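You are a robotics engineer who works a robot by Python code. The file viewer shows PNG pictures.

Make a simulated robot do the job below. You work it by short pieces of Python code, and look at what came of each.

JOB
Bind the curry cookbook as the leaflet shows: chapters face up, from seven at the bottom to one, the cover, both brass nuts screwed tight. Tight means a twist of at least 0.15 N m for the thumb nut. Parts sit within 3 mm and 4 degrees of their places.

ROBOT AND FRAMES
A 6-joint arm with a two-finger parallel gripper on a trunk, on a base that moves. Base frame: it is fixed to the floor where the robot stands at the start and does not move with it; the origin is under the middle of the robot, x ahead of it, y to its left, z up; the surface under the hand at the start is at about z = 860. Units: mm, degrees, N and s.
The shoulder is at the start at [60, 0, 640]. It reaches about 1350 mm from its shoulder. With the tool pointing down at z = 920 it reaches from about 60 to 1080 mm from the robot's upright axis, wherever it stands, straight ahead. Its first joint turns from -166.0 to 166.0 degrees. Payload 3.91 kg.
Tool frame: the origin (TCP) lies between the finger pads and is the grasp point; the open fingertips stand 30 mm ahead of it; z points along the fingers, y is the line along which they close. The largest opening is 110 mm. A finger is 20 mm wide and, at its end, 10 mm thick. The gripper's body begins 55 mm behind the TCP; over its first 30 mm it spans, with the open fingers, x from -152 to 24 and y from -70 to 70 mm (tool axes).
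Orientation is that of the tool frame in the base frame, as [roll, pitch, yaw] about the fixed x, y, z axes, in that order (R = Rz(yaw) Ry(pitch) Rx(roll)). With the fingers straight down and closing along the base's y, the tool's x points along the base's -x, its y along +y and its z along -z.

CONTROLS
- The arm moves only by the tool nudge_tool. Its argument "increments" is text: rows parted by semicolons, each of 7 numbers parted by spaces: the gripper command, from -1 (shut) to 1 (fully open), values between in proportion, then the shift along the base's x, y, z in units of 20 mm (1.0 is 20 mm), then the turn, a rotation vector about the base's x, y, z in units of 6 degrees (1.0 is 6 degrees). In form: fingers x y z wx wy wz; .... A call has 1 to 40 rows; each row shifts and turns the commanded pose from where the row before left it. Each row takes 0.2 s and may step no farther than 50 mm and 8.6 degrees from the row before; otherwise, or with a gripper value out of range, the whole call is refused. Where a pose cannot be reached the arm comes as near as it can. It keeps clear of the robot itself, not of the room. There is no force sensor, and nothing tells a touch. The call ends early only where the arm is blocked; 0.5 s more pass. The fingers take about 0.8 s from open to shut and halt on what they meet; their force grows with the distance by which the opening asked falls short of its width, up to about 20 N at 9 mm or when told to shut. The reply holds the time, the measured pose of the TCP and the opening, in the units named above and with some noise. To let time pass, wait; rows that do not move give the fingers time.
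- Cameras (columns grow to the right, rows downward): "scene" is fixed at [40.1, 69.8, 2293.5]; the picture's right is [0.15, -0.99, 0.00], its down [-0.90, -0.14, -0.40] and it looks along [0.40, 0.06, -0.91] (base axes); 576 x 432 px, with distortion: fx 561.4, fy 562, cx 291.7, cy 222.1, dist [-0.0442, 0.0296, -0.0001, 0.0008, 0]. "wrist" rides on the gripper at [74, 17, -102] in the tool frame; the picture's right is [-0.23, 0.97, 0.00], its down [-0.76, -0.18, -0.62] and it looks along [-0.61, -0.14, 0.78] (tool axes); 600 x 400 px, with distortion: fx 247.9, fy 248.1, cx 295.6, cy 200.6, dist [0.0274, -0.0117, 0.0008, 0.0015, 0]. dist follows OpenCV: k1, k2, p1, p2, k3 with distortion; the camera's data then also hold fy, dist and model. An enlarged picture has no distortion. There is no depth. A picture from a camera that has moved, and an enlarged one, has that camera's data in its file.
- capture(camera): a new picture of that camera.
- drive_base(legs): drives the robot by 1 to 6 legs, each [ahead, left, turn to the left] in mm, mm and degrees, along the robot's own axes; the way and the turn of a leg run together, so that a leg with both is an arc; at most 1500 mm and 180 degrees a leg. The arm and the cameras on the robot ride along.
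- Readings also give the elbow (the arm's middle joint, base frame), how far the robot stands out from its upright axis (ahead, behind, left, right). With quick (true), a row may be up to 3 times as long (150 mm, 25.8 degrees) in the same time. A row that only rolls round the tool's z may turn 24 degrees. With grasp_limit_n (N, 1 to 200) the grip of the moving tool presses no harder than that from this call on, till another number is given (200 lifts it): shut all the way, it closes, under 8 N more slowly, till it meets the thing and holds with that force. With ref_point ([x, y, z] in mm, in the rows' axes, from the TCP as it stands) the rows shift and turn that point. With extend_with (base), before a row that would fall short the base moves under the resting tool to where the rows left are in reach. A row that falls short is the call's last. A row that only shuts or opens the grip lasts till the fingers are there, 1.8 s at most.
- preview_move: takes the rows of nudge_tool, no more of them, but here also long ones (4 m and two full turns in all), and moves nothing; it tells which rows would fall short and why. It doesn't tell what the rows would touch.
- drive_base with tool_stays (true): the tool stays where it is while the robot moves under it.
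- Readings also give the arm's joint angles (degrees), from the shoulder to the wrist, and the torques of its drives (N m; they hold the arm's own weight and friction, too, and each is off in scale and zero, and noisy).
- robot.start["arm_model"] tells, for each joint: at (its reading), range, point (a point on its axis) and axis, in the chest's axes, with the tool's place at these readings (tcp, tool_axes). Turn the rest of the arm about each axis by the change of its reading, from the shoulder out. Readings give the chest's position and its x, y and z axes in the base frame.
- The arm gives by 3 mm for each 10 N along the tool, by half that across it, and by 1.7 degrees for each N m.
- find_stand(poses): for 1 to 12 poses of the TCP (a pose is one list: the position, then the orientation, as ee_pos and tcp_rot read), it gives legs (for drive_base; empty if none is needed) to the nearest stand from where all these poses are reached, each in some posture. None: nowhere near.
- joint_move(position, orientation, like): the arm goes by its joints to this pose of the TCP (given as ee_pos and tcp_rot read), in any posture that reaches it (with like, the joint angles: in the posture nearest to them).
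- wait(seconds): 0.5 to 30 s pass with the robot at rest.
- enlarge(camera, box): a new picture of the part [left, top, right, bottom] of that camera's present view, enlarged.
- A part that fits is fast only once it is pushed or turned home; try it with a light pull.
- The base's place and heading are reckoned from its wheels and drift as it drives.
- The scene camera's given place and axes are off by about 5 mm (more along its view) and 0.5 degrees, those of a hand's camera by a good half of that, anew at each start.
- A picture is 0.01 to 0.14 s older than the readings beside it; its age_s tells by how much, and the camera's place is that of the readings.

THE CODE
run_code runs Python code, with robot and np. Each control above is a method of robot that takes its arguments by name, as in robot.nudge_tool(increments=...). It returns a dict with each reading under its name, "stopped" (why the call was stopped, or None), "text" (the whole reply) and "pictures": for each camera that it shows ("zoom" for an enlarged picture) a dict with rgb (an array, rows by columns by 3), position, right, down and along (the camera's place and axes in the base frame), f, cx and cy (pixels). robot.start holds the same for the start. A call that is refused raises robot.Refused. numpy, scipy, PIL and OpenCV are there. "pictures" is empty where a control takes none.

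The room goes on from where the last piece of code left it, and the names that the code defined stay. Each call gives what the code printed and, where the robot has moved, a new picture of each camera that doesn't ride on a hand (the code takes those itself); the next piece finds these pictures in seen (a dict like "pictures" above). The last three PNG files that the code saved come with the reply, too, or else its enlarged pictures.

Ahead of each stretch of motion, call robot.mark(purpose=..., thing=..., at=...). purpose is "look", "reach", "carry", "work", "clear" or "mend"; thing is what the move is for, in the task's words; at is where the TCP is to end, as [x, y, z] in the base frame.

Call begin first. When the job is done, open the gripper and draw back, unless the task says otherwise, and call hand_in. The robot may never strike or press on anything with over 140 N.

Request:
begin()

```text
The code runs in /workdir/runs/start0.
clock: 0.0
ee_pos: [394.4, 444.2, 1229.7]
tcp_rot: [-179.9, 0.0, 180.0]
opening: 109.9
joint angles: [-53.1, -0.3, 0.0, 73.3, 0.0, 106.9, 53.1]
joint torques: [0.25, -31.48, 1.5, -23.72, -0.28, 0.13, -0.34]
elbow: [87.3, 37.8, 1233.4]
robot x, y, heading: [-5.2, -0.1, 0.2]
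stands out: [549.0, 305.0, 514.0, 305.0]
chest position: [61.8, 1.3, 639.2]
chest axes: [[1.0, 0.0, -0.0021], [0.0, 1.0, -0.0015], [0.0021, 0.0015, 1.0]]
at 0 s; pictures: scene
```

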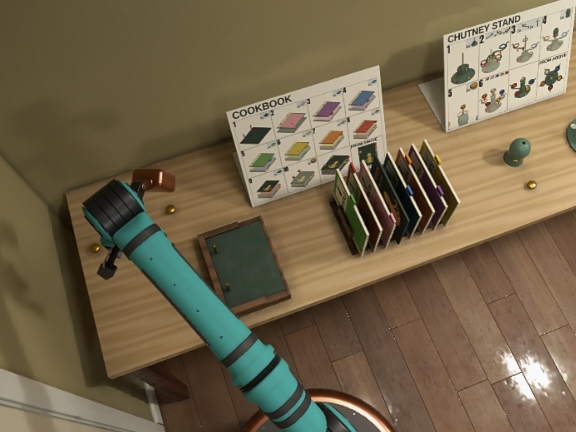

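```python
import json
print({k:(v if k not in ('pictures',) else None) for k,v in robot.start.items()})
from PIL import Image
def save(p,name,scale=1):
    im=Image.fromarray(np.asarray(p['rgb']).astype('uint8'))
    if scale!=1: im=im.resize((int(im.width*scale),int(im.height*scale)),Image.LANCZOS)
    im.save(name)
r=robot.enlarge(camera='scene',box=[220,60,400,210])
print(r['text'])
save(r['pictures']['zoom'],'a.png')
r=robot.enlarge(camera='scene',box=[320,130,470,265])
save(r['pictures']['zoom'],'b.png')
r=robot.capture(camera='wrist')
print(r['text'])
save(r['pictures']['wrist'],'c.png',2)
```

```text
{'stopped': None, 'text': 'clock: 0.0\nee_pos: [394.4, 444.2, 1229.7]\ntcp_rot: [-179.9, 0.0, 180.0]\nopening: 109.9\njoint angles: [-53.1, -0.3, 0.0, 73.3, 0.0, 106.9, 53.1]\njoint torques: [0.25, -31.48, 1.5, -23.72, -0.28, 0.13, -0.34]\nelbow: [87.3, 37.8, 1233.4]\nrobot x, y, heading: [-5.2, -0.1, 0.2]\nstands out: [549.0, 305.0, 514.0, 305.0]\nchest position: [61.8, 1.3, 639.2]\nchest axes: [[1.0, 0.0, -0.0021], [0.0, 1.0, -0.0015], [0.0021, 0.0015, 1.0]]', 'clock': 0.0, 'ee_pos': [394.4, 444.2, 1229.7], 'tcp_rot': [-179.9, 0.0, 180.0], 'opening': 109.9, 'joint angles': [-53.1, -0.3, 0.0, 73.3, 0.0, 106.9, 53.1], 'joint torques': [0.25, -31.48, 1.5, -23.72, -0.28, 0.13, -0.34], 'elbow': [87.3, 37.8, 1233.4], 'robot x, y, heading': [-5.2, -0.1, 0.2], 'stands out': [549.0, 305.0, 514.0, 305.0], 'chest position': [61.8, 1.3, 639.2], 'chest axes': [[1.0, 0.0, -0.0021], [0.0, 1.0, -0.0015], [0.0021, 0.0015, 1.0]], 'pictures': None, 'arm_model': {'at': [-53.13, -0.3, 0.0, 73.3, -0.04, 106.94, 53.12], 'range': [[-164.0, 164.0], [-84.0, 118.0], [0.0, 0.0], [2.0, 147.0], [-164.0, 164.0], [-115.0, 115.0], [-172.0, 172.0]], 'point': [[-1.0, -0.8, -149.4], [-1.3, -1.0, 0.6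], [-2.3, -2.0, 178.5], [23.3, 32.6, 593.8], [115.5, 155.6, 689.6], [328.7, 440.1, 799.2], [329.0, 440.3, 729.2]], 'axis': [[0.0021, 0.0015, -1.0], [-0.8, 0.6, -0.0008], [0.0, 0.0, 0.0], [-0.8, 0.6, -0.0008], [0.5732, 0.7646, 0.2947], [-0.7999, 0.6002, -0.0014], [0.0032, 0.002, -1.0]], 'slides': [False, False, False, False, False, False, False], 'tcp': [329.4, 440.5, 594.2], 'tool_axes': [[-1.0, 0.0, -0.0032], [0.0, 1.0, 0.002], [0.0032, 0.002, -1.0]]}}
2.89 times; it has an f, cx and cy of its own
taken
at 0 s; pictures: a.png, b.png, c.png
```

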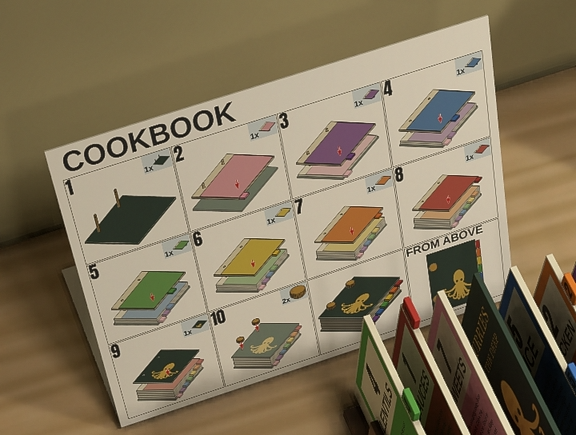

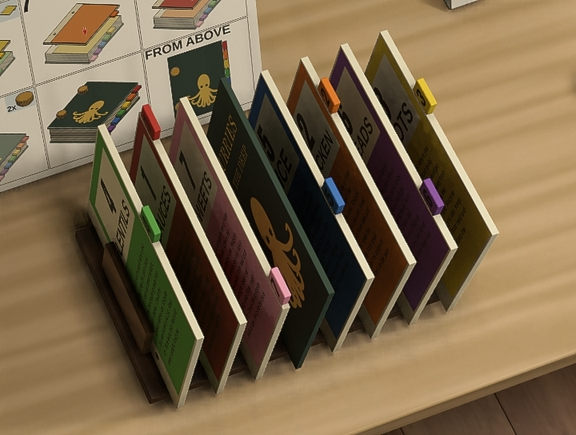

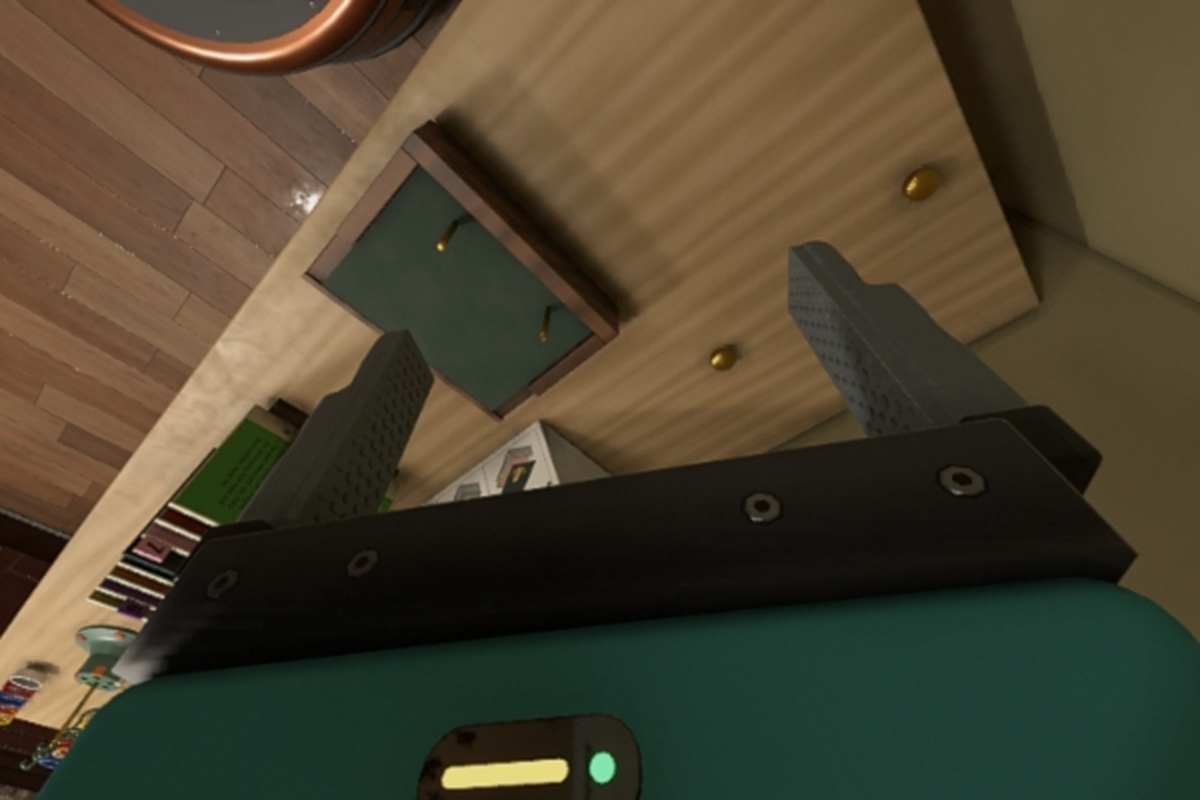

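```python
Z={}
def zoom(cam,box,name,scale=1):
    r=robot.enlarge(camera=cam,box=box)
    p=r['pictures']['zoom']; Z[name]=p
    save(p,name+'.png',scale)
    return p
p=zoom('scene',[185,205,305,325],'tray',2)
print({k:v for k,v in p.items() if k!='rgb'},p['rgb'].shape)
zoom('scene',[300,125,396,197],'lf1',2)
zoom('scene',[230,100,326,172],'lf2',2)
```

```text
{'position': array([  40.1,   69.8, 2293.5]), 'right': array([ 0.1529, -0.9882,  0.    ]), 'down': array([-0.9039, -0.1398, -0.4044]), 'along': array([ 0.3996,  0.0618, -0.9146]), 'f': 2031.9, 'cx': 457.5, 'cy': 61.7, 'age_s': 0.023} (435, 576, 3)
at 0 s; pictures: tray.png, lf1.png, lf2.png
```

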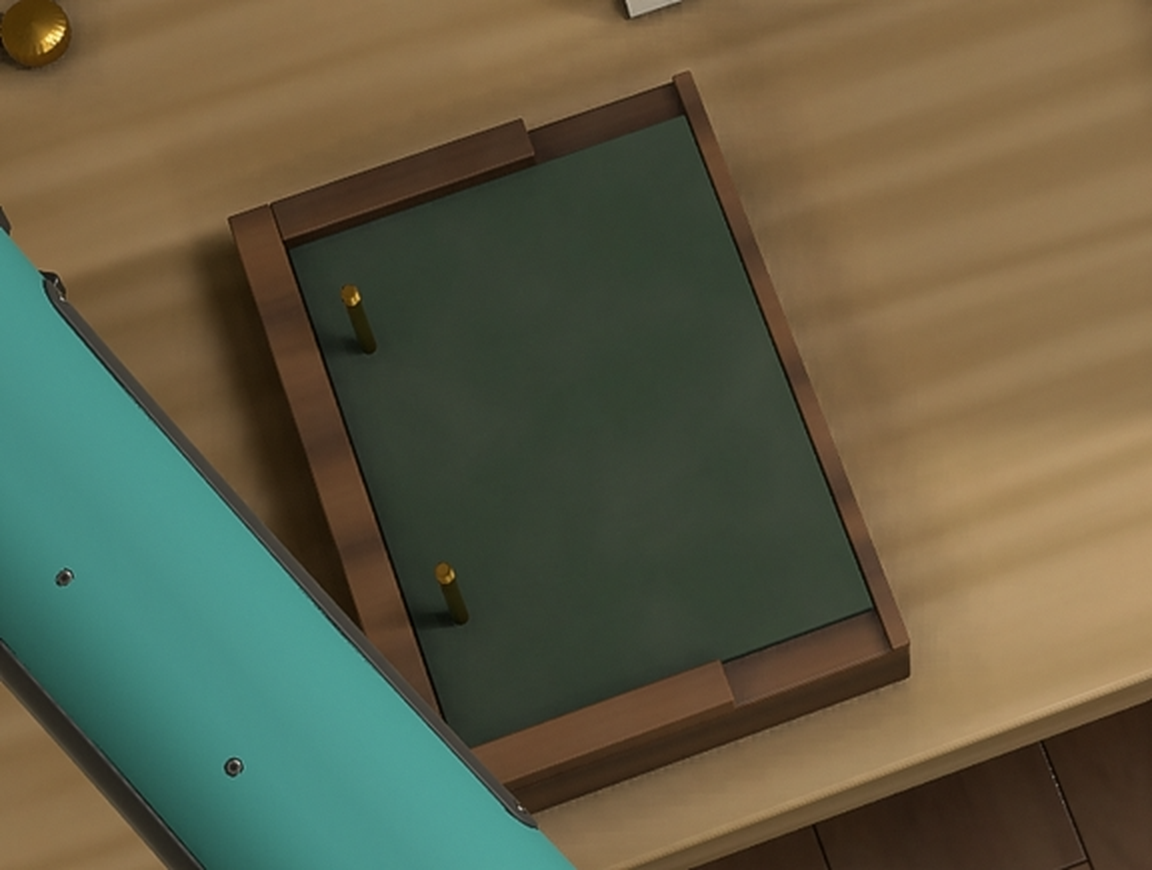

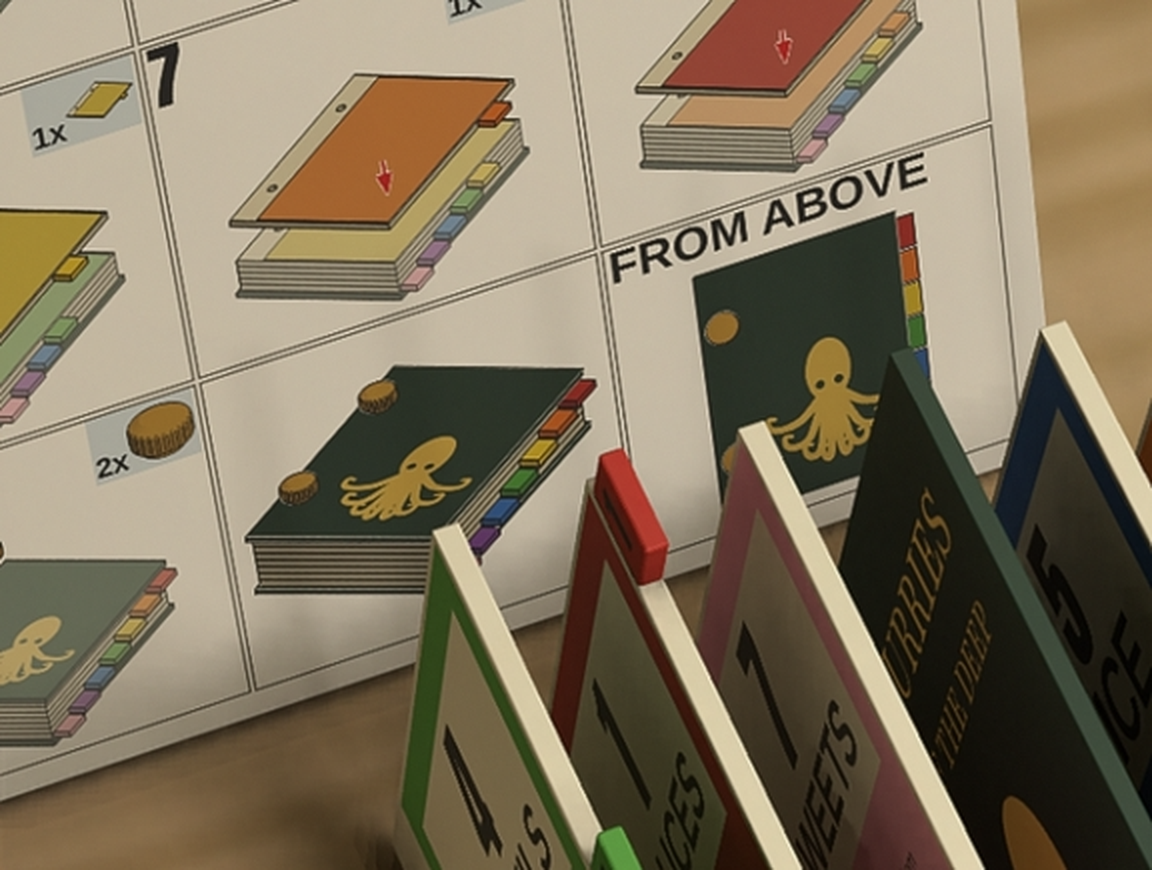

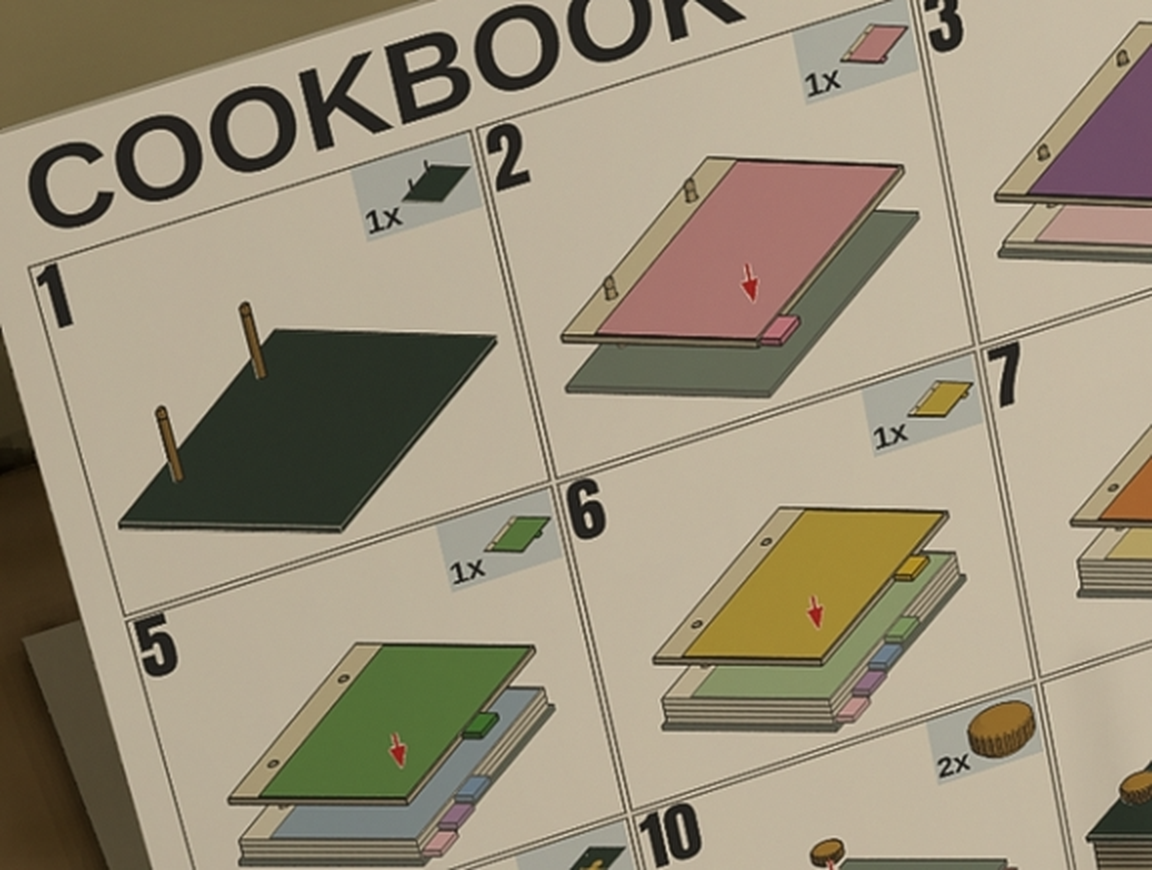

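```python
zoom('scene',[325,150,405,260],'rack1',2)
zoom('scene',[385,135,465,245],'rack2',2)
p=zoom('wrist',[140,50,320,220],'wtray',2)
print({k:v for k,v in p.items() if k!='rgb'},p['rgb'].shape)
```

```text
{'position': array([ 322.6,  461. , 1333. ]), 'right': array([ 0.226 ,  0.9742, -0.0012]), 'down': array([ 0.762 , -0.176 ,  0.6231]), 'along': array([ 0.6068, -0.1417, -0.7821]), 'f': 581.4, 'cx': 452.7, 'cy': 350.2, 'age_s': 0.04} (396, 600, 3)
at 0 s; pictures: rack1.png, rack2.png, wtray.png
```

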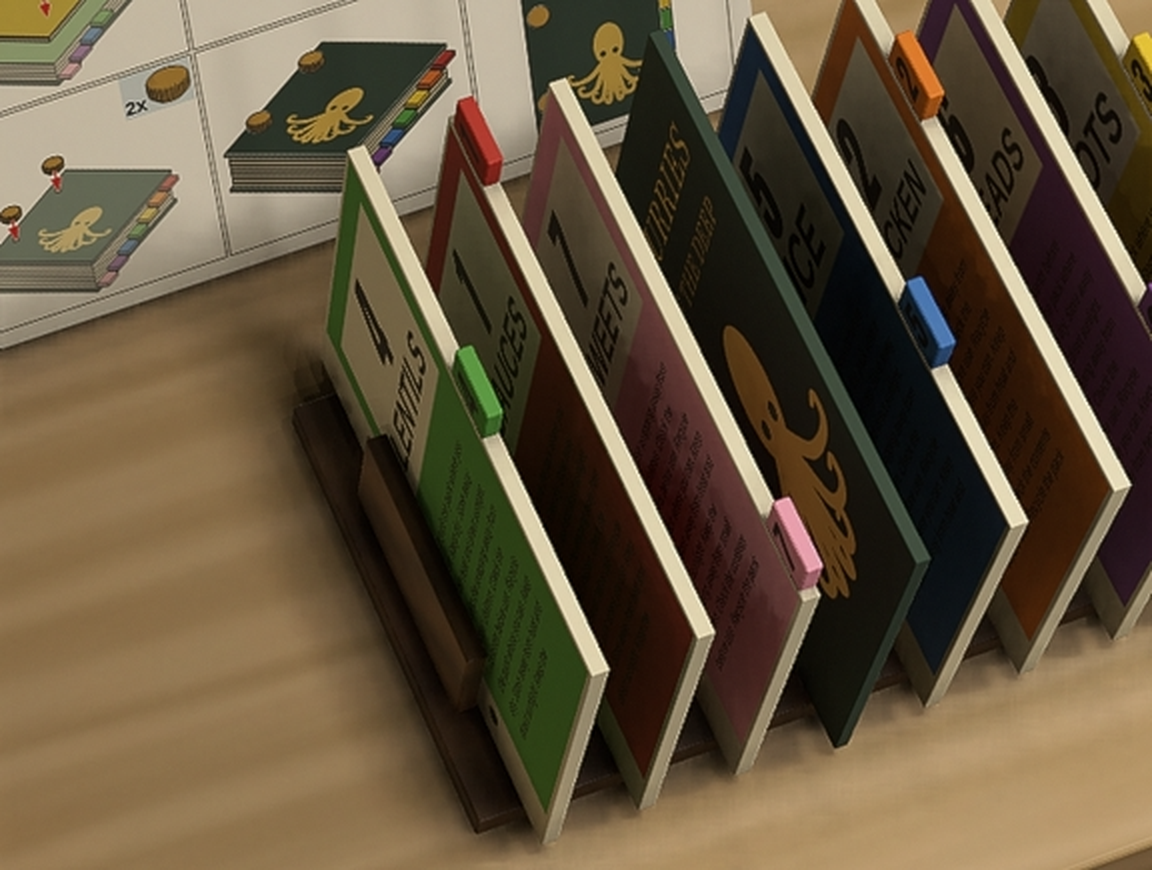

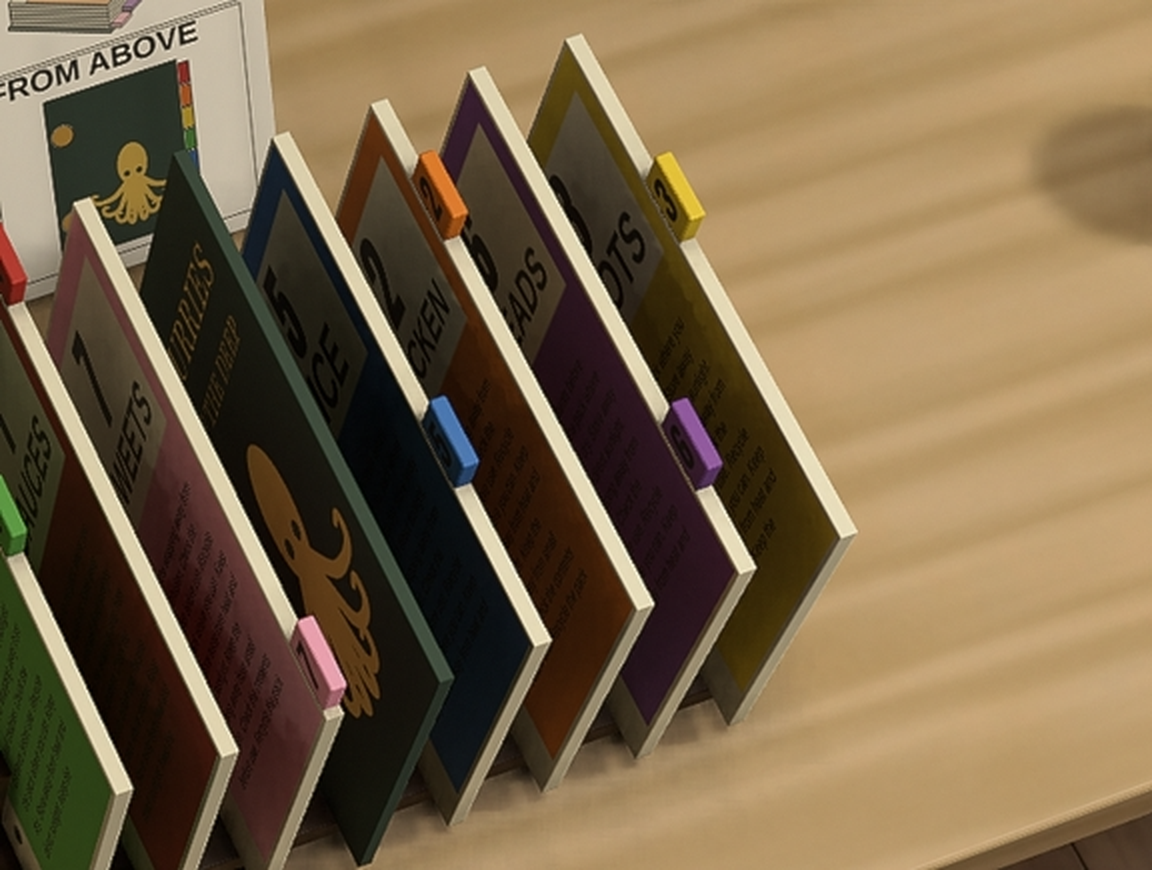

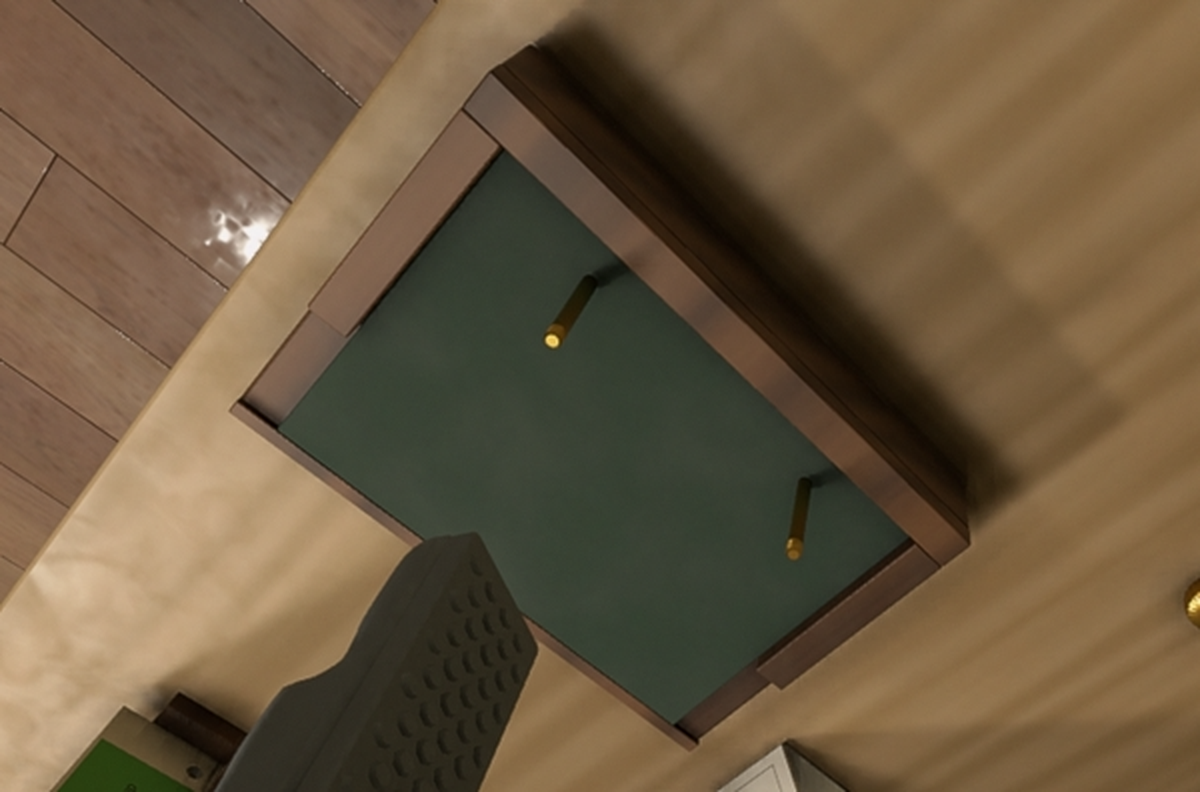

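```python
zoom('scene',[75,185,195,275],'nuts',2)
zoom('scene',[456,110,576,200],'other',2)
zoom('wrist',[340,70,490,200],'wnuts',2)
```

```text
at 0 s; pictures: nuts.png, other.png, wnuts.png
```

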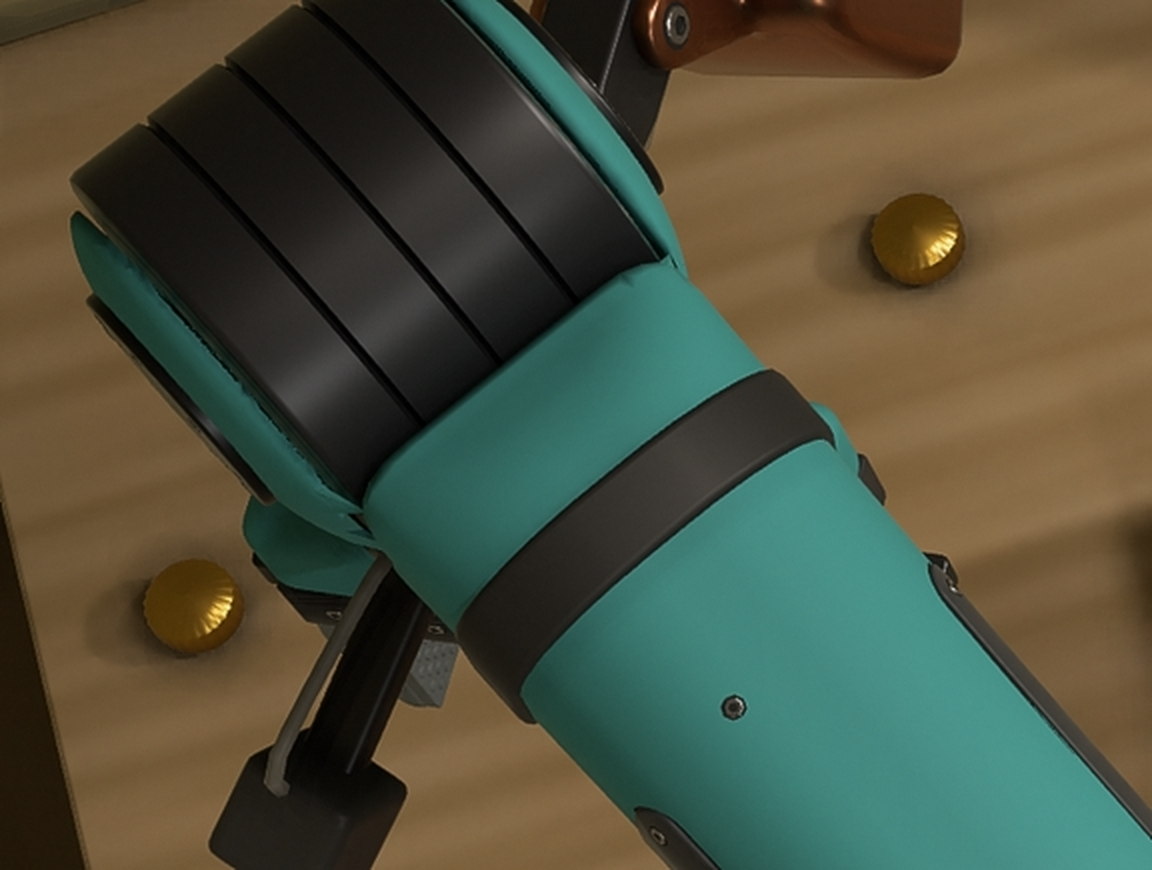

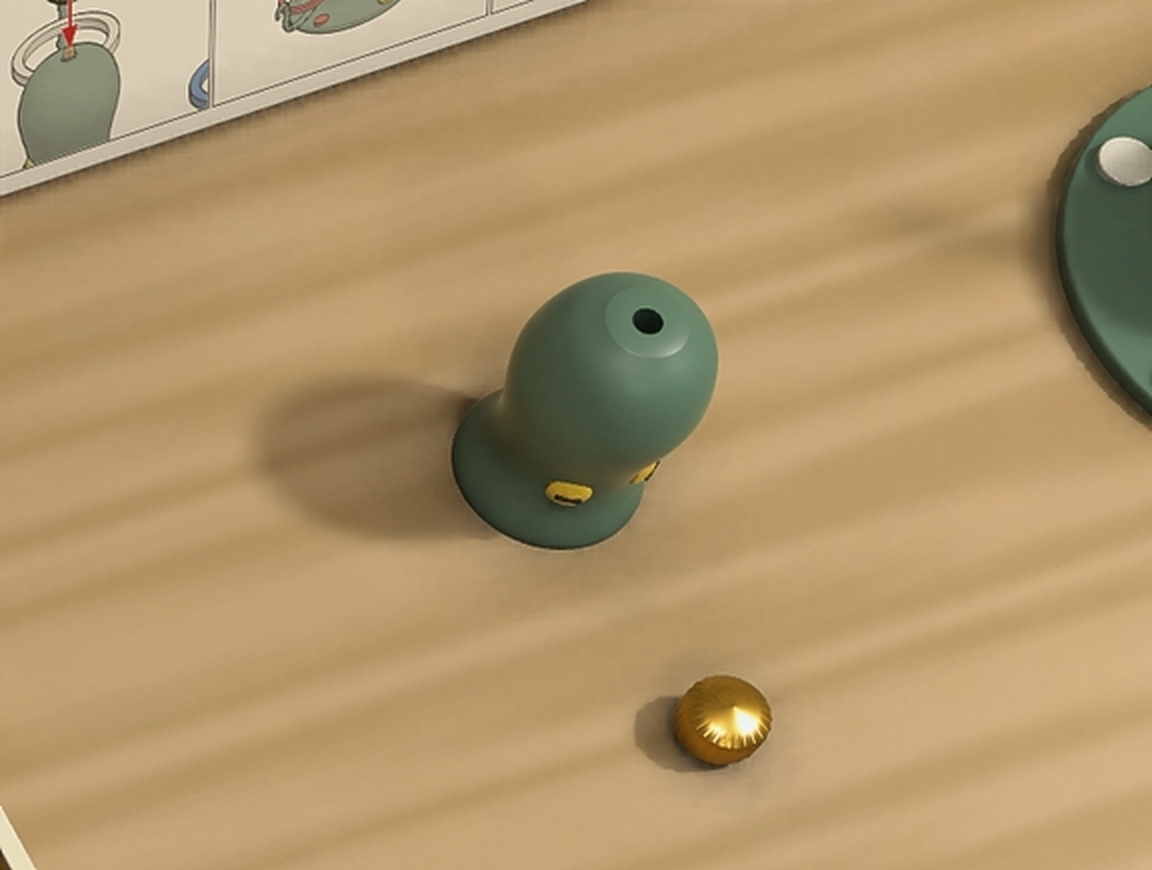

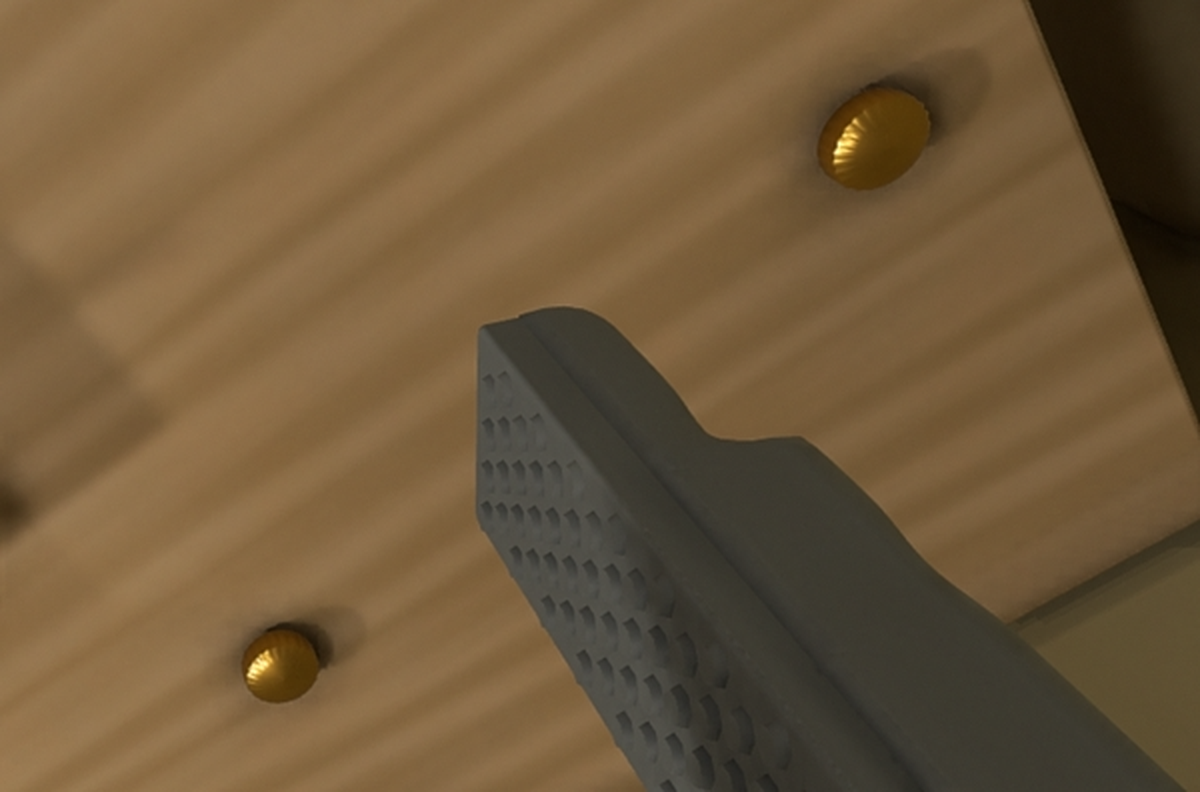

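```python
np.set_printoptions(precision=1,suppress=True,linewidth=150)
def ray(p,u,v,s=2):
    # pixel in image saved at scale s
    u=(u+0.5)/s-0.5; v=(v+0.5)/s-0.5
    d=np.array(p['along'])+np.array(p['right'])*(u-p['cx'])/p['f']+np.array(p['down'])*(v-p['cy'])/p['f']
    return np.array(p['position'],float),d/np.linalg.norm(d)
def onz(p,u,v,z,s=2):
    o,d=ray(p,u,v,s); return o+d*(z-o[2])/d[2]
def tri(*rays):
    A=np.zeros((3,3));b=np.zeros(3)
    for o,d in rays:
        M=np.eye(3)-np.outer(d,d);A+=M;b+=M@o
    x=np.linalg.solve(A,b)
    return x,np.array([np.linalg.norm(np.cross(x-o,d)) for o,d in rays])
def proj(p,X,s=2):
    d=np.array(X,float)-np.array(p['position'])
    z=d@np.array(p['along'])
    u=p['cx']+p['f']*(d@np.array(p['right']))/z; v=p['cy']+p['f']*(d@np.array(p['down']))/z
    return np.stack([(u+0.5)*s-0.5,(v+0.5)*s-0.5],-1)
T=Z['tray'];W=Z['wtray']
pts={'far post top':((350,293),(794,552)),'far post base':((369,347),(804,483)),
'near post top':((445,571),(552,341)),'near post base':((461,618),(590,281)),
'far left top':((229,218),(969,543)),'far wall end out':((522,120),(781,688)),'far wall end in':((528,141),(758,668)),
'far right':((690,71),(695,749)),'near right':((909,643),(230,410)),'near wall end out':((733,699),(309,305)),'near wall end in':((722,660),(346,336)),
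'board near right':((872,609),(279,428)),'board far right':((685,115),(675,724))}
for k,(a,b) in pts.items():
    print(k,*tri(ray(T,*a),ray(W,*b)))
print('nut1',*tri(ray(Z['nuts'],917,236),ray(Z['wnuts'],281,669)))
print('nut2',*tri(ray(Z['nuts'],192,602),ray(Z['wnuts'],880,139)))
print('tray bottom near right',onz(T,909,677,860))
print('table edge',onz(T,620,866,860),onz(T,1150,672,860))
```

```text
far post top [548.2 357.7 922. ] [6.5 6.5]
far post base [549.5 357.9 861.4] [5.8 5.8]
near post top [446.7 299.8 923. ] [2.9 2.9]
near post base [447.2 300.6 861.4] [1.9 1.9]
far left top [591.7 422.5 867.6] [7.7 7.7]
far wall end out [643.7 317.9 880.2] [7.9 7.9]
far wall end in [632.6 312.  880.3] [4.7 4.7]
far right [678.3 259.5 871.2] [8.4 8.4]
near right [459.4 136.7 874.6] [2.4 2.4]
near wall end out [426.9 195.5 879.1] [1.3 1.3]
near wall end in [441.5 202.1 877.1] [1.8 1.8]
board near right [470.8 152.1 874.2] [3. 3.]
board far right [657.8 257.2 874.7] [7.8 7.8]
nut1 [666.8 527.4 845.5] [11.6 11.6]
nut2 [ 438.   607.2 1060.2] [5.7 5.7]
tray bottom near right [448.6 135.4 860. ]
table edge [364.1 226.6 860. ] [463.9  49.  860. ]
at 0 s; pictures: none, as the robot has not moved
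```

```python
th=np.radians(29.3)
U=np.array([np.cos(th),np.sin(th),0]);V=np.array([-np.sin(th),np.cos(th),0]);Zv=np.array([0,0,1.])
B=np.stack([U,V,Zv],1)
def tb(X): return np.array(X)@B
def bt(x): return np.array(x)@B.T
print('table edge',tb(onz(T,620,866,860)),tb(onz(T,1150,672,860)))
print('tray bottom near right',tb(onz(T,909,677,860)), tb(onz(T,530,811,860)))
for z in (874,878,882,886):
    print(z,'near right top',tb(onz(T,909,643,z)),'board nr',tb(onz(T,872,609,z)),'fr',tb(onz(T,685,115,z)),'fl',tb(onz(T,290,247,z)),'posts',tb(onz(T,369,347,z)),tb(onz(T,461,618,z)))
for z in (915,920,925,930,935):
    print(z,tb(onz(T,350,293,z)),tb(onz(T,445,571,z)))
R1=Z['rack1'];R2=Z['rack2']
print('rack base corners',tb(onz(R1,476,832,860)),tb(onz(R1,293,420,860)))
for nm,bot,top,far in [('green',(549,843),(598,673),(358,148)),('pink',(741,771),(811,597),(558,82)),('cover',(841,745),(923,563),(657,33))]:
    for zb in (868,):
        print(nm,tb(onz(R1,*bot,zb)),[ (tb(onz(R1,*top,zt)),tb(onz(R1,*far,zt))) for zt in (1010,1020)])
```

```text
table edge [428.4  19.4 860. ] [ 428.5 -184.3  860. ]
tray bottom near right [ 457.5 -101.5  860. ] [458.7  43.2 860. ]
874 near right top [ 465.6 -104.5  874. ] board nr [482.2 -96.4 874. ] fr [691.3 -97.4 874. ] fl [692.   59.9 874. ] posts [643.1  44.1 874. ] [531.2  44.3 874. ]
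878 near right top [ 464.4 -104.1  878. ] board nr [481.1 -96.  878. ] fr [689.5 -97.  878. ] fl [690.2  59.9 878. ] posts [641.5  44.1 878. ] [529.9  44.3 878. ]
882 near right top [ 463.3 -103.7  882. ] board nr [479.9 -95.7 882. ] fr [687.8 -96.6 882. ] fl [688.5  59.8 882. ] posts [639.9  44.1 882. ] [528.6  44.2 882. ]
886 near right top [ 462.2 -103.3  886. ] board nr [478.7 -95.3 886. ] fr [686.  -96.2 886. ] fl [686.7  59.8 886. ] posts [638.3  44.1 886. ] [527.3  44.2 886. ]
915 [649.   44.2 915. ] [536.3  44.2 915. ]
920 [646.9  44.2 920. ] [534.6  44.2 920. ]
925 [644.8  44.2 925. ] [532.9  44.1 925. ]
930 [642.7  44.2 930. ] [531.2  44.1 930. ]
935 [640.6  44.2 935. ] [529.5  44.1 935. ]
rack base corners [ 512.8 -301.   860. ] [ 680.9 -301.1  860. ]
green [ 497.9 -320.9  868. ] [(array([ 501.9, -321.7, 1010. ]), array([ 701.8, -322.9, 1010. ])), (array([ 498.5, -318.9, 1020. ]), array([ 696.9, -320.1, 1020. ]))]
pink [ 499.  -393.4  868. ] [(array([ 502.2, -395.1, 1010. ]), array([ 701.7, -394.7, 1010. ])), (array([ 498.8, -391.7, 1020. ]), array([ 696.8, -391.3, 1020. ]))]
cover [ 495.7 -429.7  868. ] [(array([ 500.4, -433.3, 1010. ]), array([ 707.4, -433.2, 1010. ])), (array([ 497.1, -429.6, 1020. ]), array([ 702.4, -429.5, 1020. ]))]
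at 0 s; pictures: none, as the robot has not moved
```

```python
from scipy.spatial.transform import Rotation as Rot, Slerp
from scipy.optimize import least_squares
AM=robot.start['arm_model']
q0=np.array(AM['at']);AX=np.array(AM['axis']);PT=np.array(AM['point']);RNG=np.array(AM['range'])
print(AM['tool_axes'])
def fk(q,chest=np.array([61.8,1.3,639.2]),Rc=np.eye(3),full=False):
    R=np.eye(3);t=np.zeros(3);P=[]
    for i in range(7):
        P.append(chest+Rc@(R@PT[i]+t))
        if i==2: continue
        a=AX[i]/np.linalg.norm(AX[i])
        Ri=Rot.from_rotvec(a*np.radians(q[i]-q0[i])).as_matrix()
        t=R@(PT[i]-Ri@PT[i])+t;R=R@Ri
    p=chest+Rc@(R@np.array(AM['tcp'])+t);Rt=Rc@R@np.array(AM['tool_axes']).T
    return (p,Rt,np.array(P)) if full else (p,Rt)
idx=[0,1,3,4,5,6]
def ik(p,R,qs,chest,Rc=np.eye(3)):
    def f(x):
        q=np.zeros(7);q[idx]=x
        pp,RR=fk(q,chest,Rc)
        return np.r_[pp-p,200*Rot.from_matrix(RR@R.T).as_rotvec()]
    s=least_squares(f,np.array(qs,float)[idx]);q=np.zeros(7);q[idx]=s.x
    return q,np.linalg.norm(s.fun)
def Rtool(x,y,z): return np.stack([x,y,z],1)
R_rack=Rtool(-Zv,V,U); R_tray=Rtool(V,Zv,U)
R_down=Rtool(-U,V,-Zv)
def rpy(R): return Rot.from_matrix(R).as_euler('xyz',degrees=True)
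n1=tb(onz(Z['nuts'],917,236,875));n2=tb(onz(Z['nuts'],192,602,875));print(n1,n2)
chest=np.array([61.8,1.3,639.2])-185*U
for nm,p,R,qs in [('pre pink',(440,-392,943),R_rack,[20,0,0,130,-40,-50,30]),('pre green',(440,-320,943),R_rack,[20,0,0,130,-40,-50,30]),('yellow',(492,-575,943),R_rack,[20,0,0,130,-40,-50,30]),('lift',(492,-392,1110),R_rack,[20,0,0,130,-40,-50,30]),
   ('hover',(480,-15,945),R_tray,[-30,0,0,130,0,-50,90]),('low',(480,-15,895),R_tray,[-30,0,0,130,0,-50,90]),('out',(440,-15,895),R_tray,[-30,0,0,130,0,-50,90]),
   ('nut1',(n1[0],n1[1],892),R_down,[-40,40,0,30,0,100,0]),('nut2',(n2[0],n2[1],892),R_down,[-40,40,0,30,0,100,0]),('post',(531,44,965),R_down,[-40,0,0,90,0,100,0])]:
    q,e=ik(bt(p),R,qs,chest);print(nm,q,round(e,2),'elbow',tb(fk(q,chest,full=True)[2][3]))
poses=[list(bt(p))+list(rpy(R)) for p,R in [((440,-15,895),R_tray),((440,-320,943),R_rack),((492,-575,1100),R_rack),((n1[0],n1[1],892),R_down),((n2[0],n2[1],892),R_down)]]
print(robot.find_stand(poses=[[float(x) for x in p] for p in poses])['text'])
```

```text
[[-1.0, 0.0, -0.0032], [0.0, 1.0, 0.002], [0.0032, 0.002, -1.0]]
[812.8 125.7 875. ] [773.7 350.5 875. ]
pre pink [ 15.3   0.4   0.  126.3 -58.9 -55.1  43.3] 0.0 elbow [ -97.7  -64.9 1232.4]
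pre green [  9.   -4.1   0.  131.1 -52.8 -51.1  39.5] 0.0 elbow [-130.5  -32.  1234.5]
yellow [ 23.1  15.5   0.  107.2 -67.6 -59.   51. ] 0.0 elbow [  -9.7 -190.4 1199. ]
lift [ 11.5  -2.5   0.  110.5 -70.5 -43.9  63.7] 0.0 elbow [-118.2  -42.8 1234.1]
hover [-31.3 -10.2   0.  136.6   3.4 -36.3  87.2] 0.0 elbow [-193.3  -31.6 1231.3]
low [-31.3  -6.7   0.  139.8   3.  -43.   87.8] 0.0 elbow [-156.7  -30.3 1233.9]
out [-31.5 -10.8   0.  143.5   3.3 -42.6  87.6] 0.0 elbow [-199.2  -32.1 1230.7]
nut1 [-38.6  39.1   0.   53.2   0.   87.8   9.3] 0.0 elbow [ 271.5   37.  1071.5]
nut2 [-52.   42.8   0.   46.7   0.   90.6  22.7] 0.0 elbow [ 269.5  139.3 1044.7]
post [-35.6   7.4   0.   93.   -0.   79.7   6.3] 0.0 elbow [ -12.4  -16.1 1222.1]
solution.py:74: UserWarning: Gimbal lock detected. Setting third angle to zero since it is not possible to uniquely determine all angles.
legs: [[-150.0, -75.0, 0.0]]
at 0 s; pictures: scene
```

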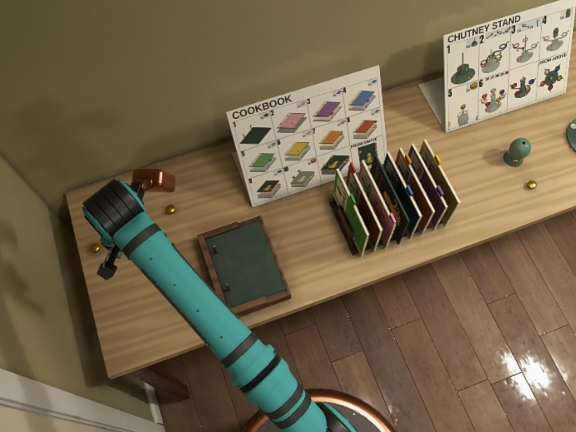

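```python
import warnings;warnings.filterwarnings('ignore')
LOG=[]
def meas(r):
    return np.array(r['ee_pos'],float),Rot.from_euler('xyz',r['tcp_rot'],degrees=True).as_matrix()
robot.mark(purpose='reach',thing='chapter seven',at=[228,351,1230])
r=robot.drive_base(legs=[[-166,-93,0]])
print(r['text']); last=r
r=robot.capture(camera='wrist');print(r.keys());Z['w1']=r['pictures']['wrist'];save(Z['w1'],'w1.png',2)
print({k:v for k,v in Z['w1'].items() if k!='rgb'})
```

```text
clock: 1.9
ee_pos: [228.6, 358.6, 1230.0]
tcp_rot: [-179.9, -0.1, -179.7]
opening: 109.9
joint angles: [-53.1, -0.3, 0.0, 73.3, 0.0, 107.0, 53.1]
joint torques: [-0.11, -31.29, 1.59, -23.58, -0.35, 0.26, -0.19]
elbow: [-76.6, -53.0, 1231.1]
robot x, y, heading: [-162.1, -92.6, 0.3]
stands out: [549.0, 305.0, 514.0, 305.0]
chest position: [-101.3, -86.0, 638.5]
chest axes: [[1.0, 0.006, -0.002], [-0.006, 1.0, -0.0015], [0.002, 0.0015, 1.0]]
dict_keys(['stopped', 'text', 'taken', 'pictures'])
{'position': array([ 155.9,  374.4, 1333.6]), 'right': array([ 0.2,  1. , -0. ]), 'down': array([ 0.8, -0.2,  0.6]), 'along': array([ 0.6, -0.1, -0.8]), 'f': 247.9, 'cx': 295.6, 'cy': 200.6, 'fy': 248.1, 'dist': array([ 0., -0.,  0.,  0.,  0.]), 'model': 'radial', 'age_s': 0.036}
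at 2 s; pictures: scene, w1.png
```

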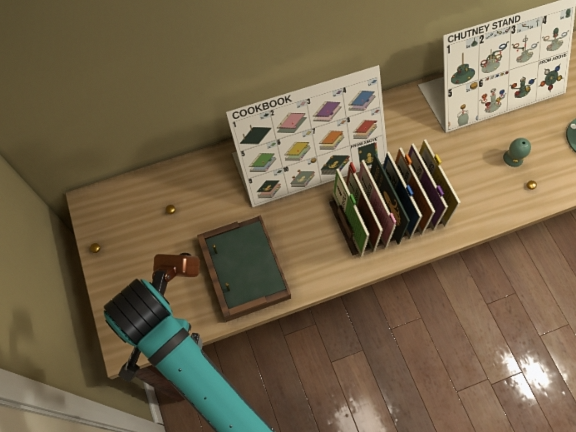

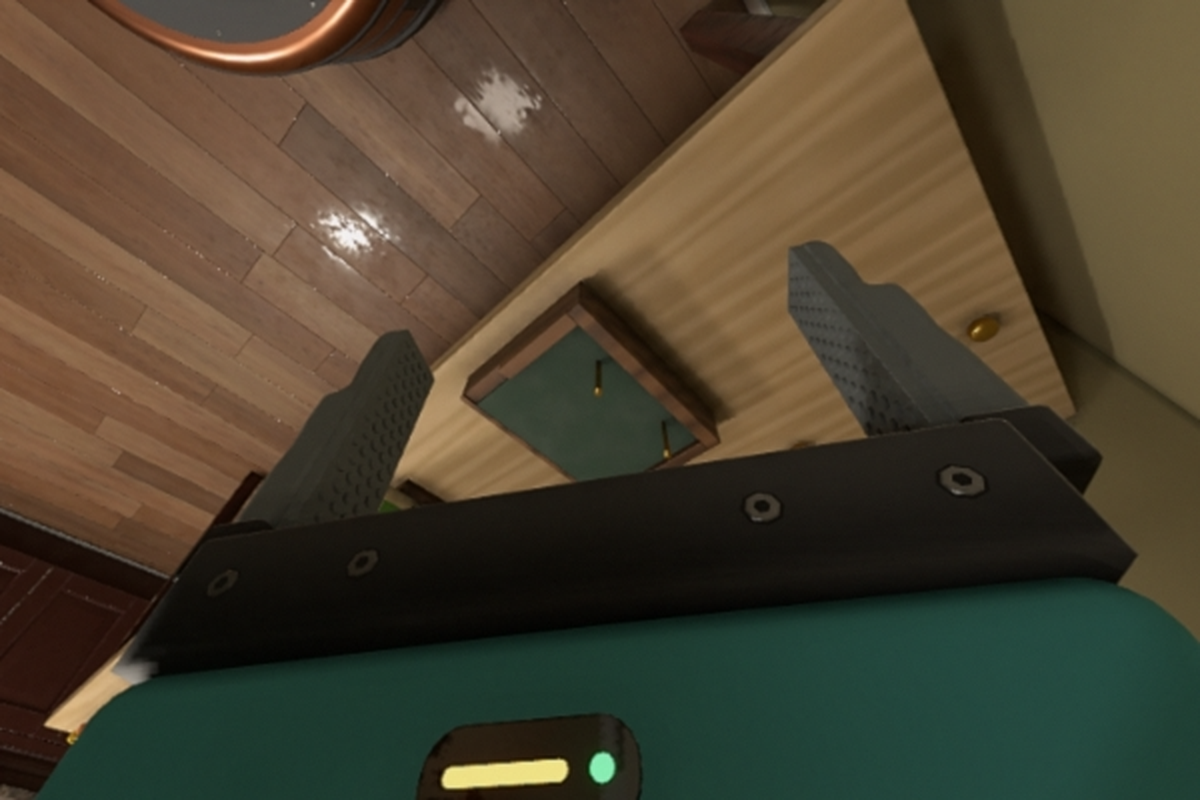

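```python
POSE={}
POSE['wtray']=POSE['wnuts']=meas(robot.start)
def wz(box,name,scale=2):
    p=zoom('wrist',box,name,scale);POSE[name]=meas(last);return p
p=zoom('scene',[180,232,276,304],'posts',2);print(p['f'])
p=zoom('scene',[185,210,305,325],'tray2',2)
p=wz([225,135,365,245],'wtray1');print(p['f'])
```

```text
3354.6
893.5
at 2 s; pictures: posts.png, tray2.png, wtray1.png
```

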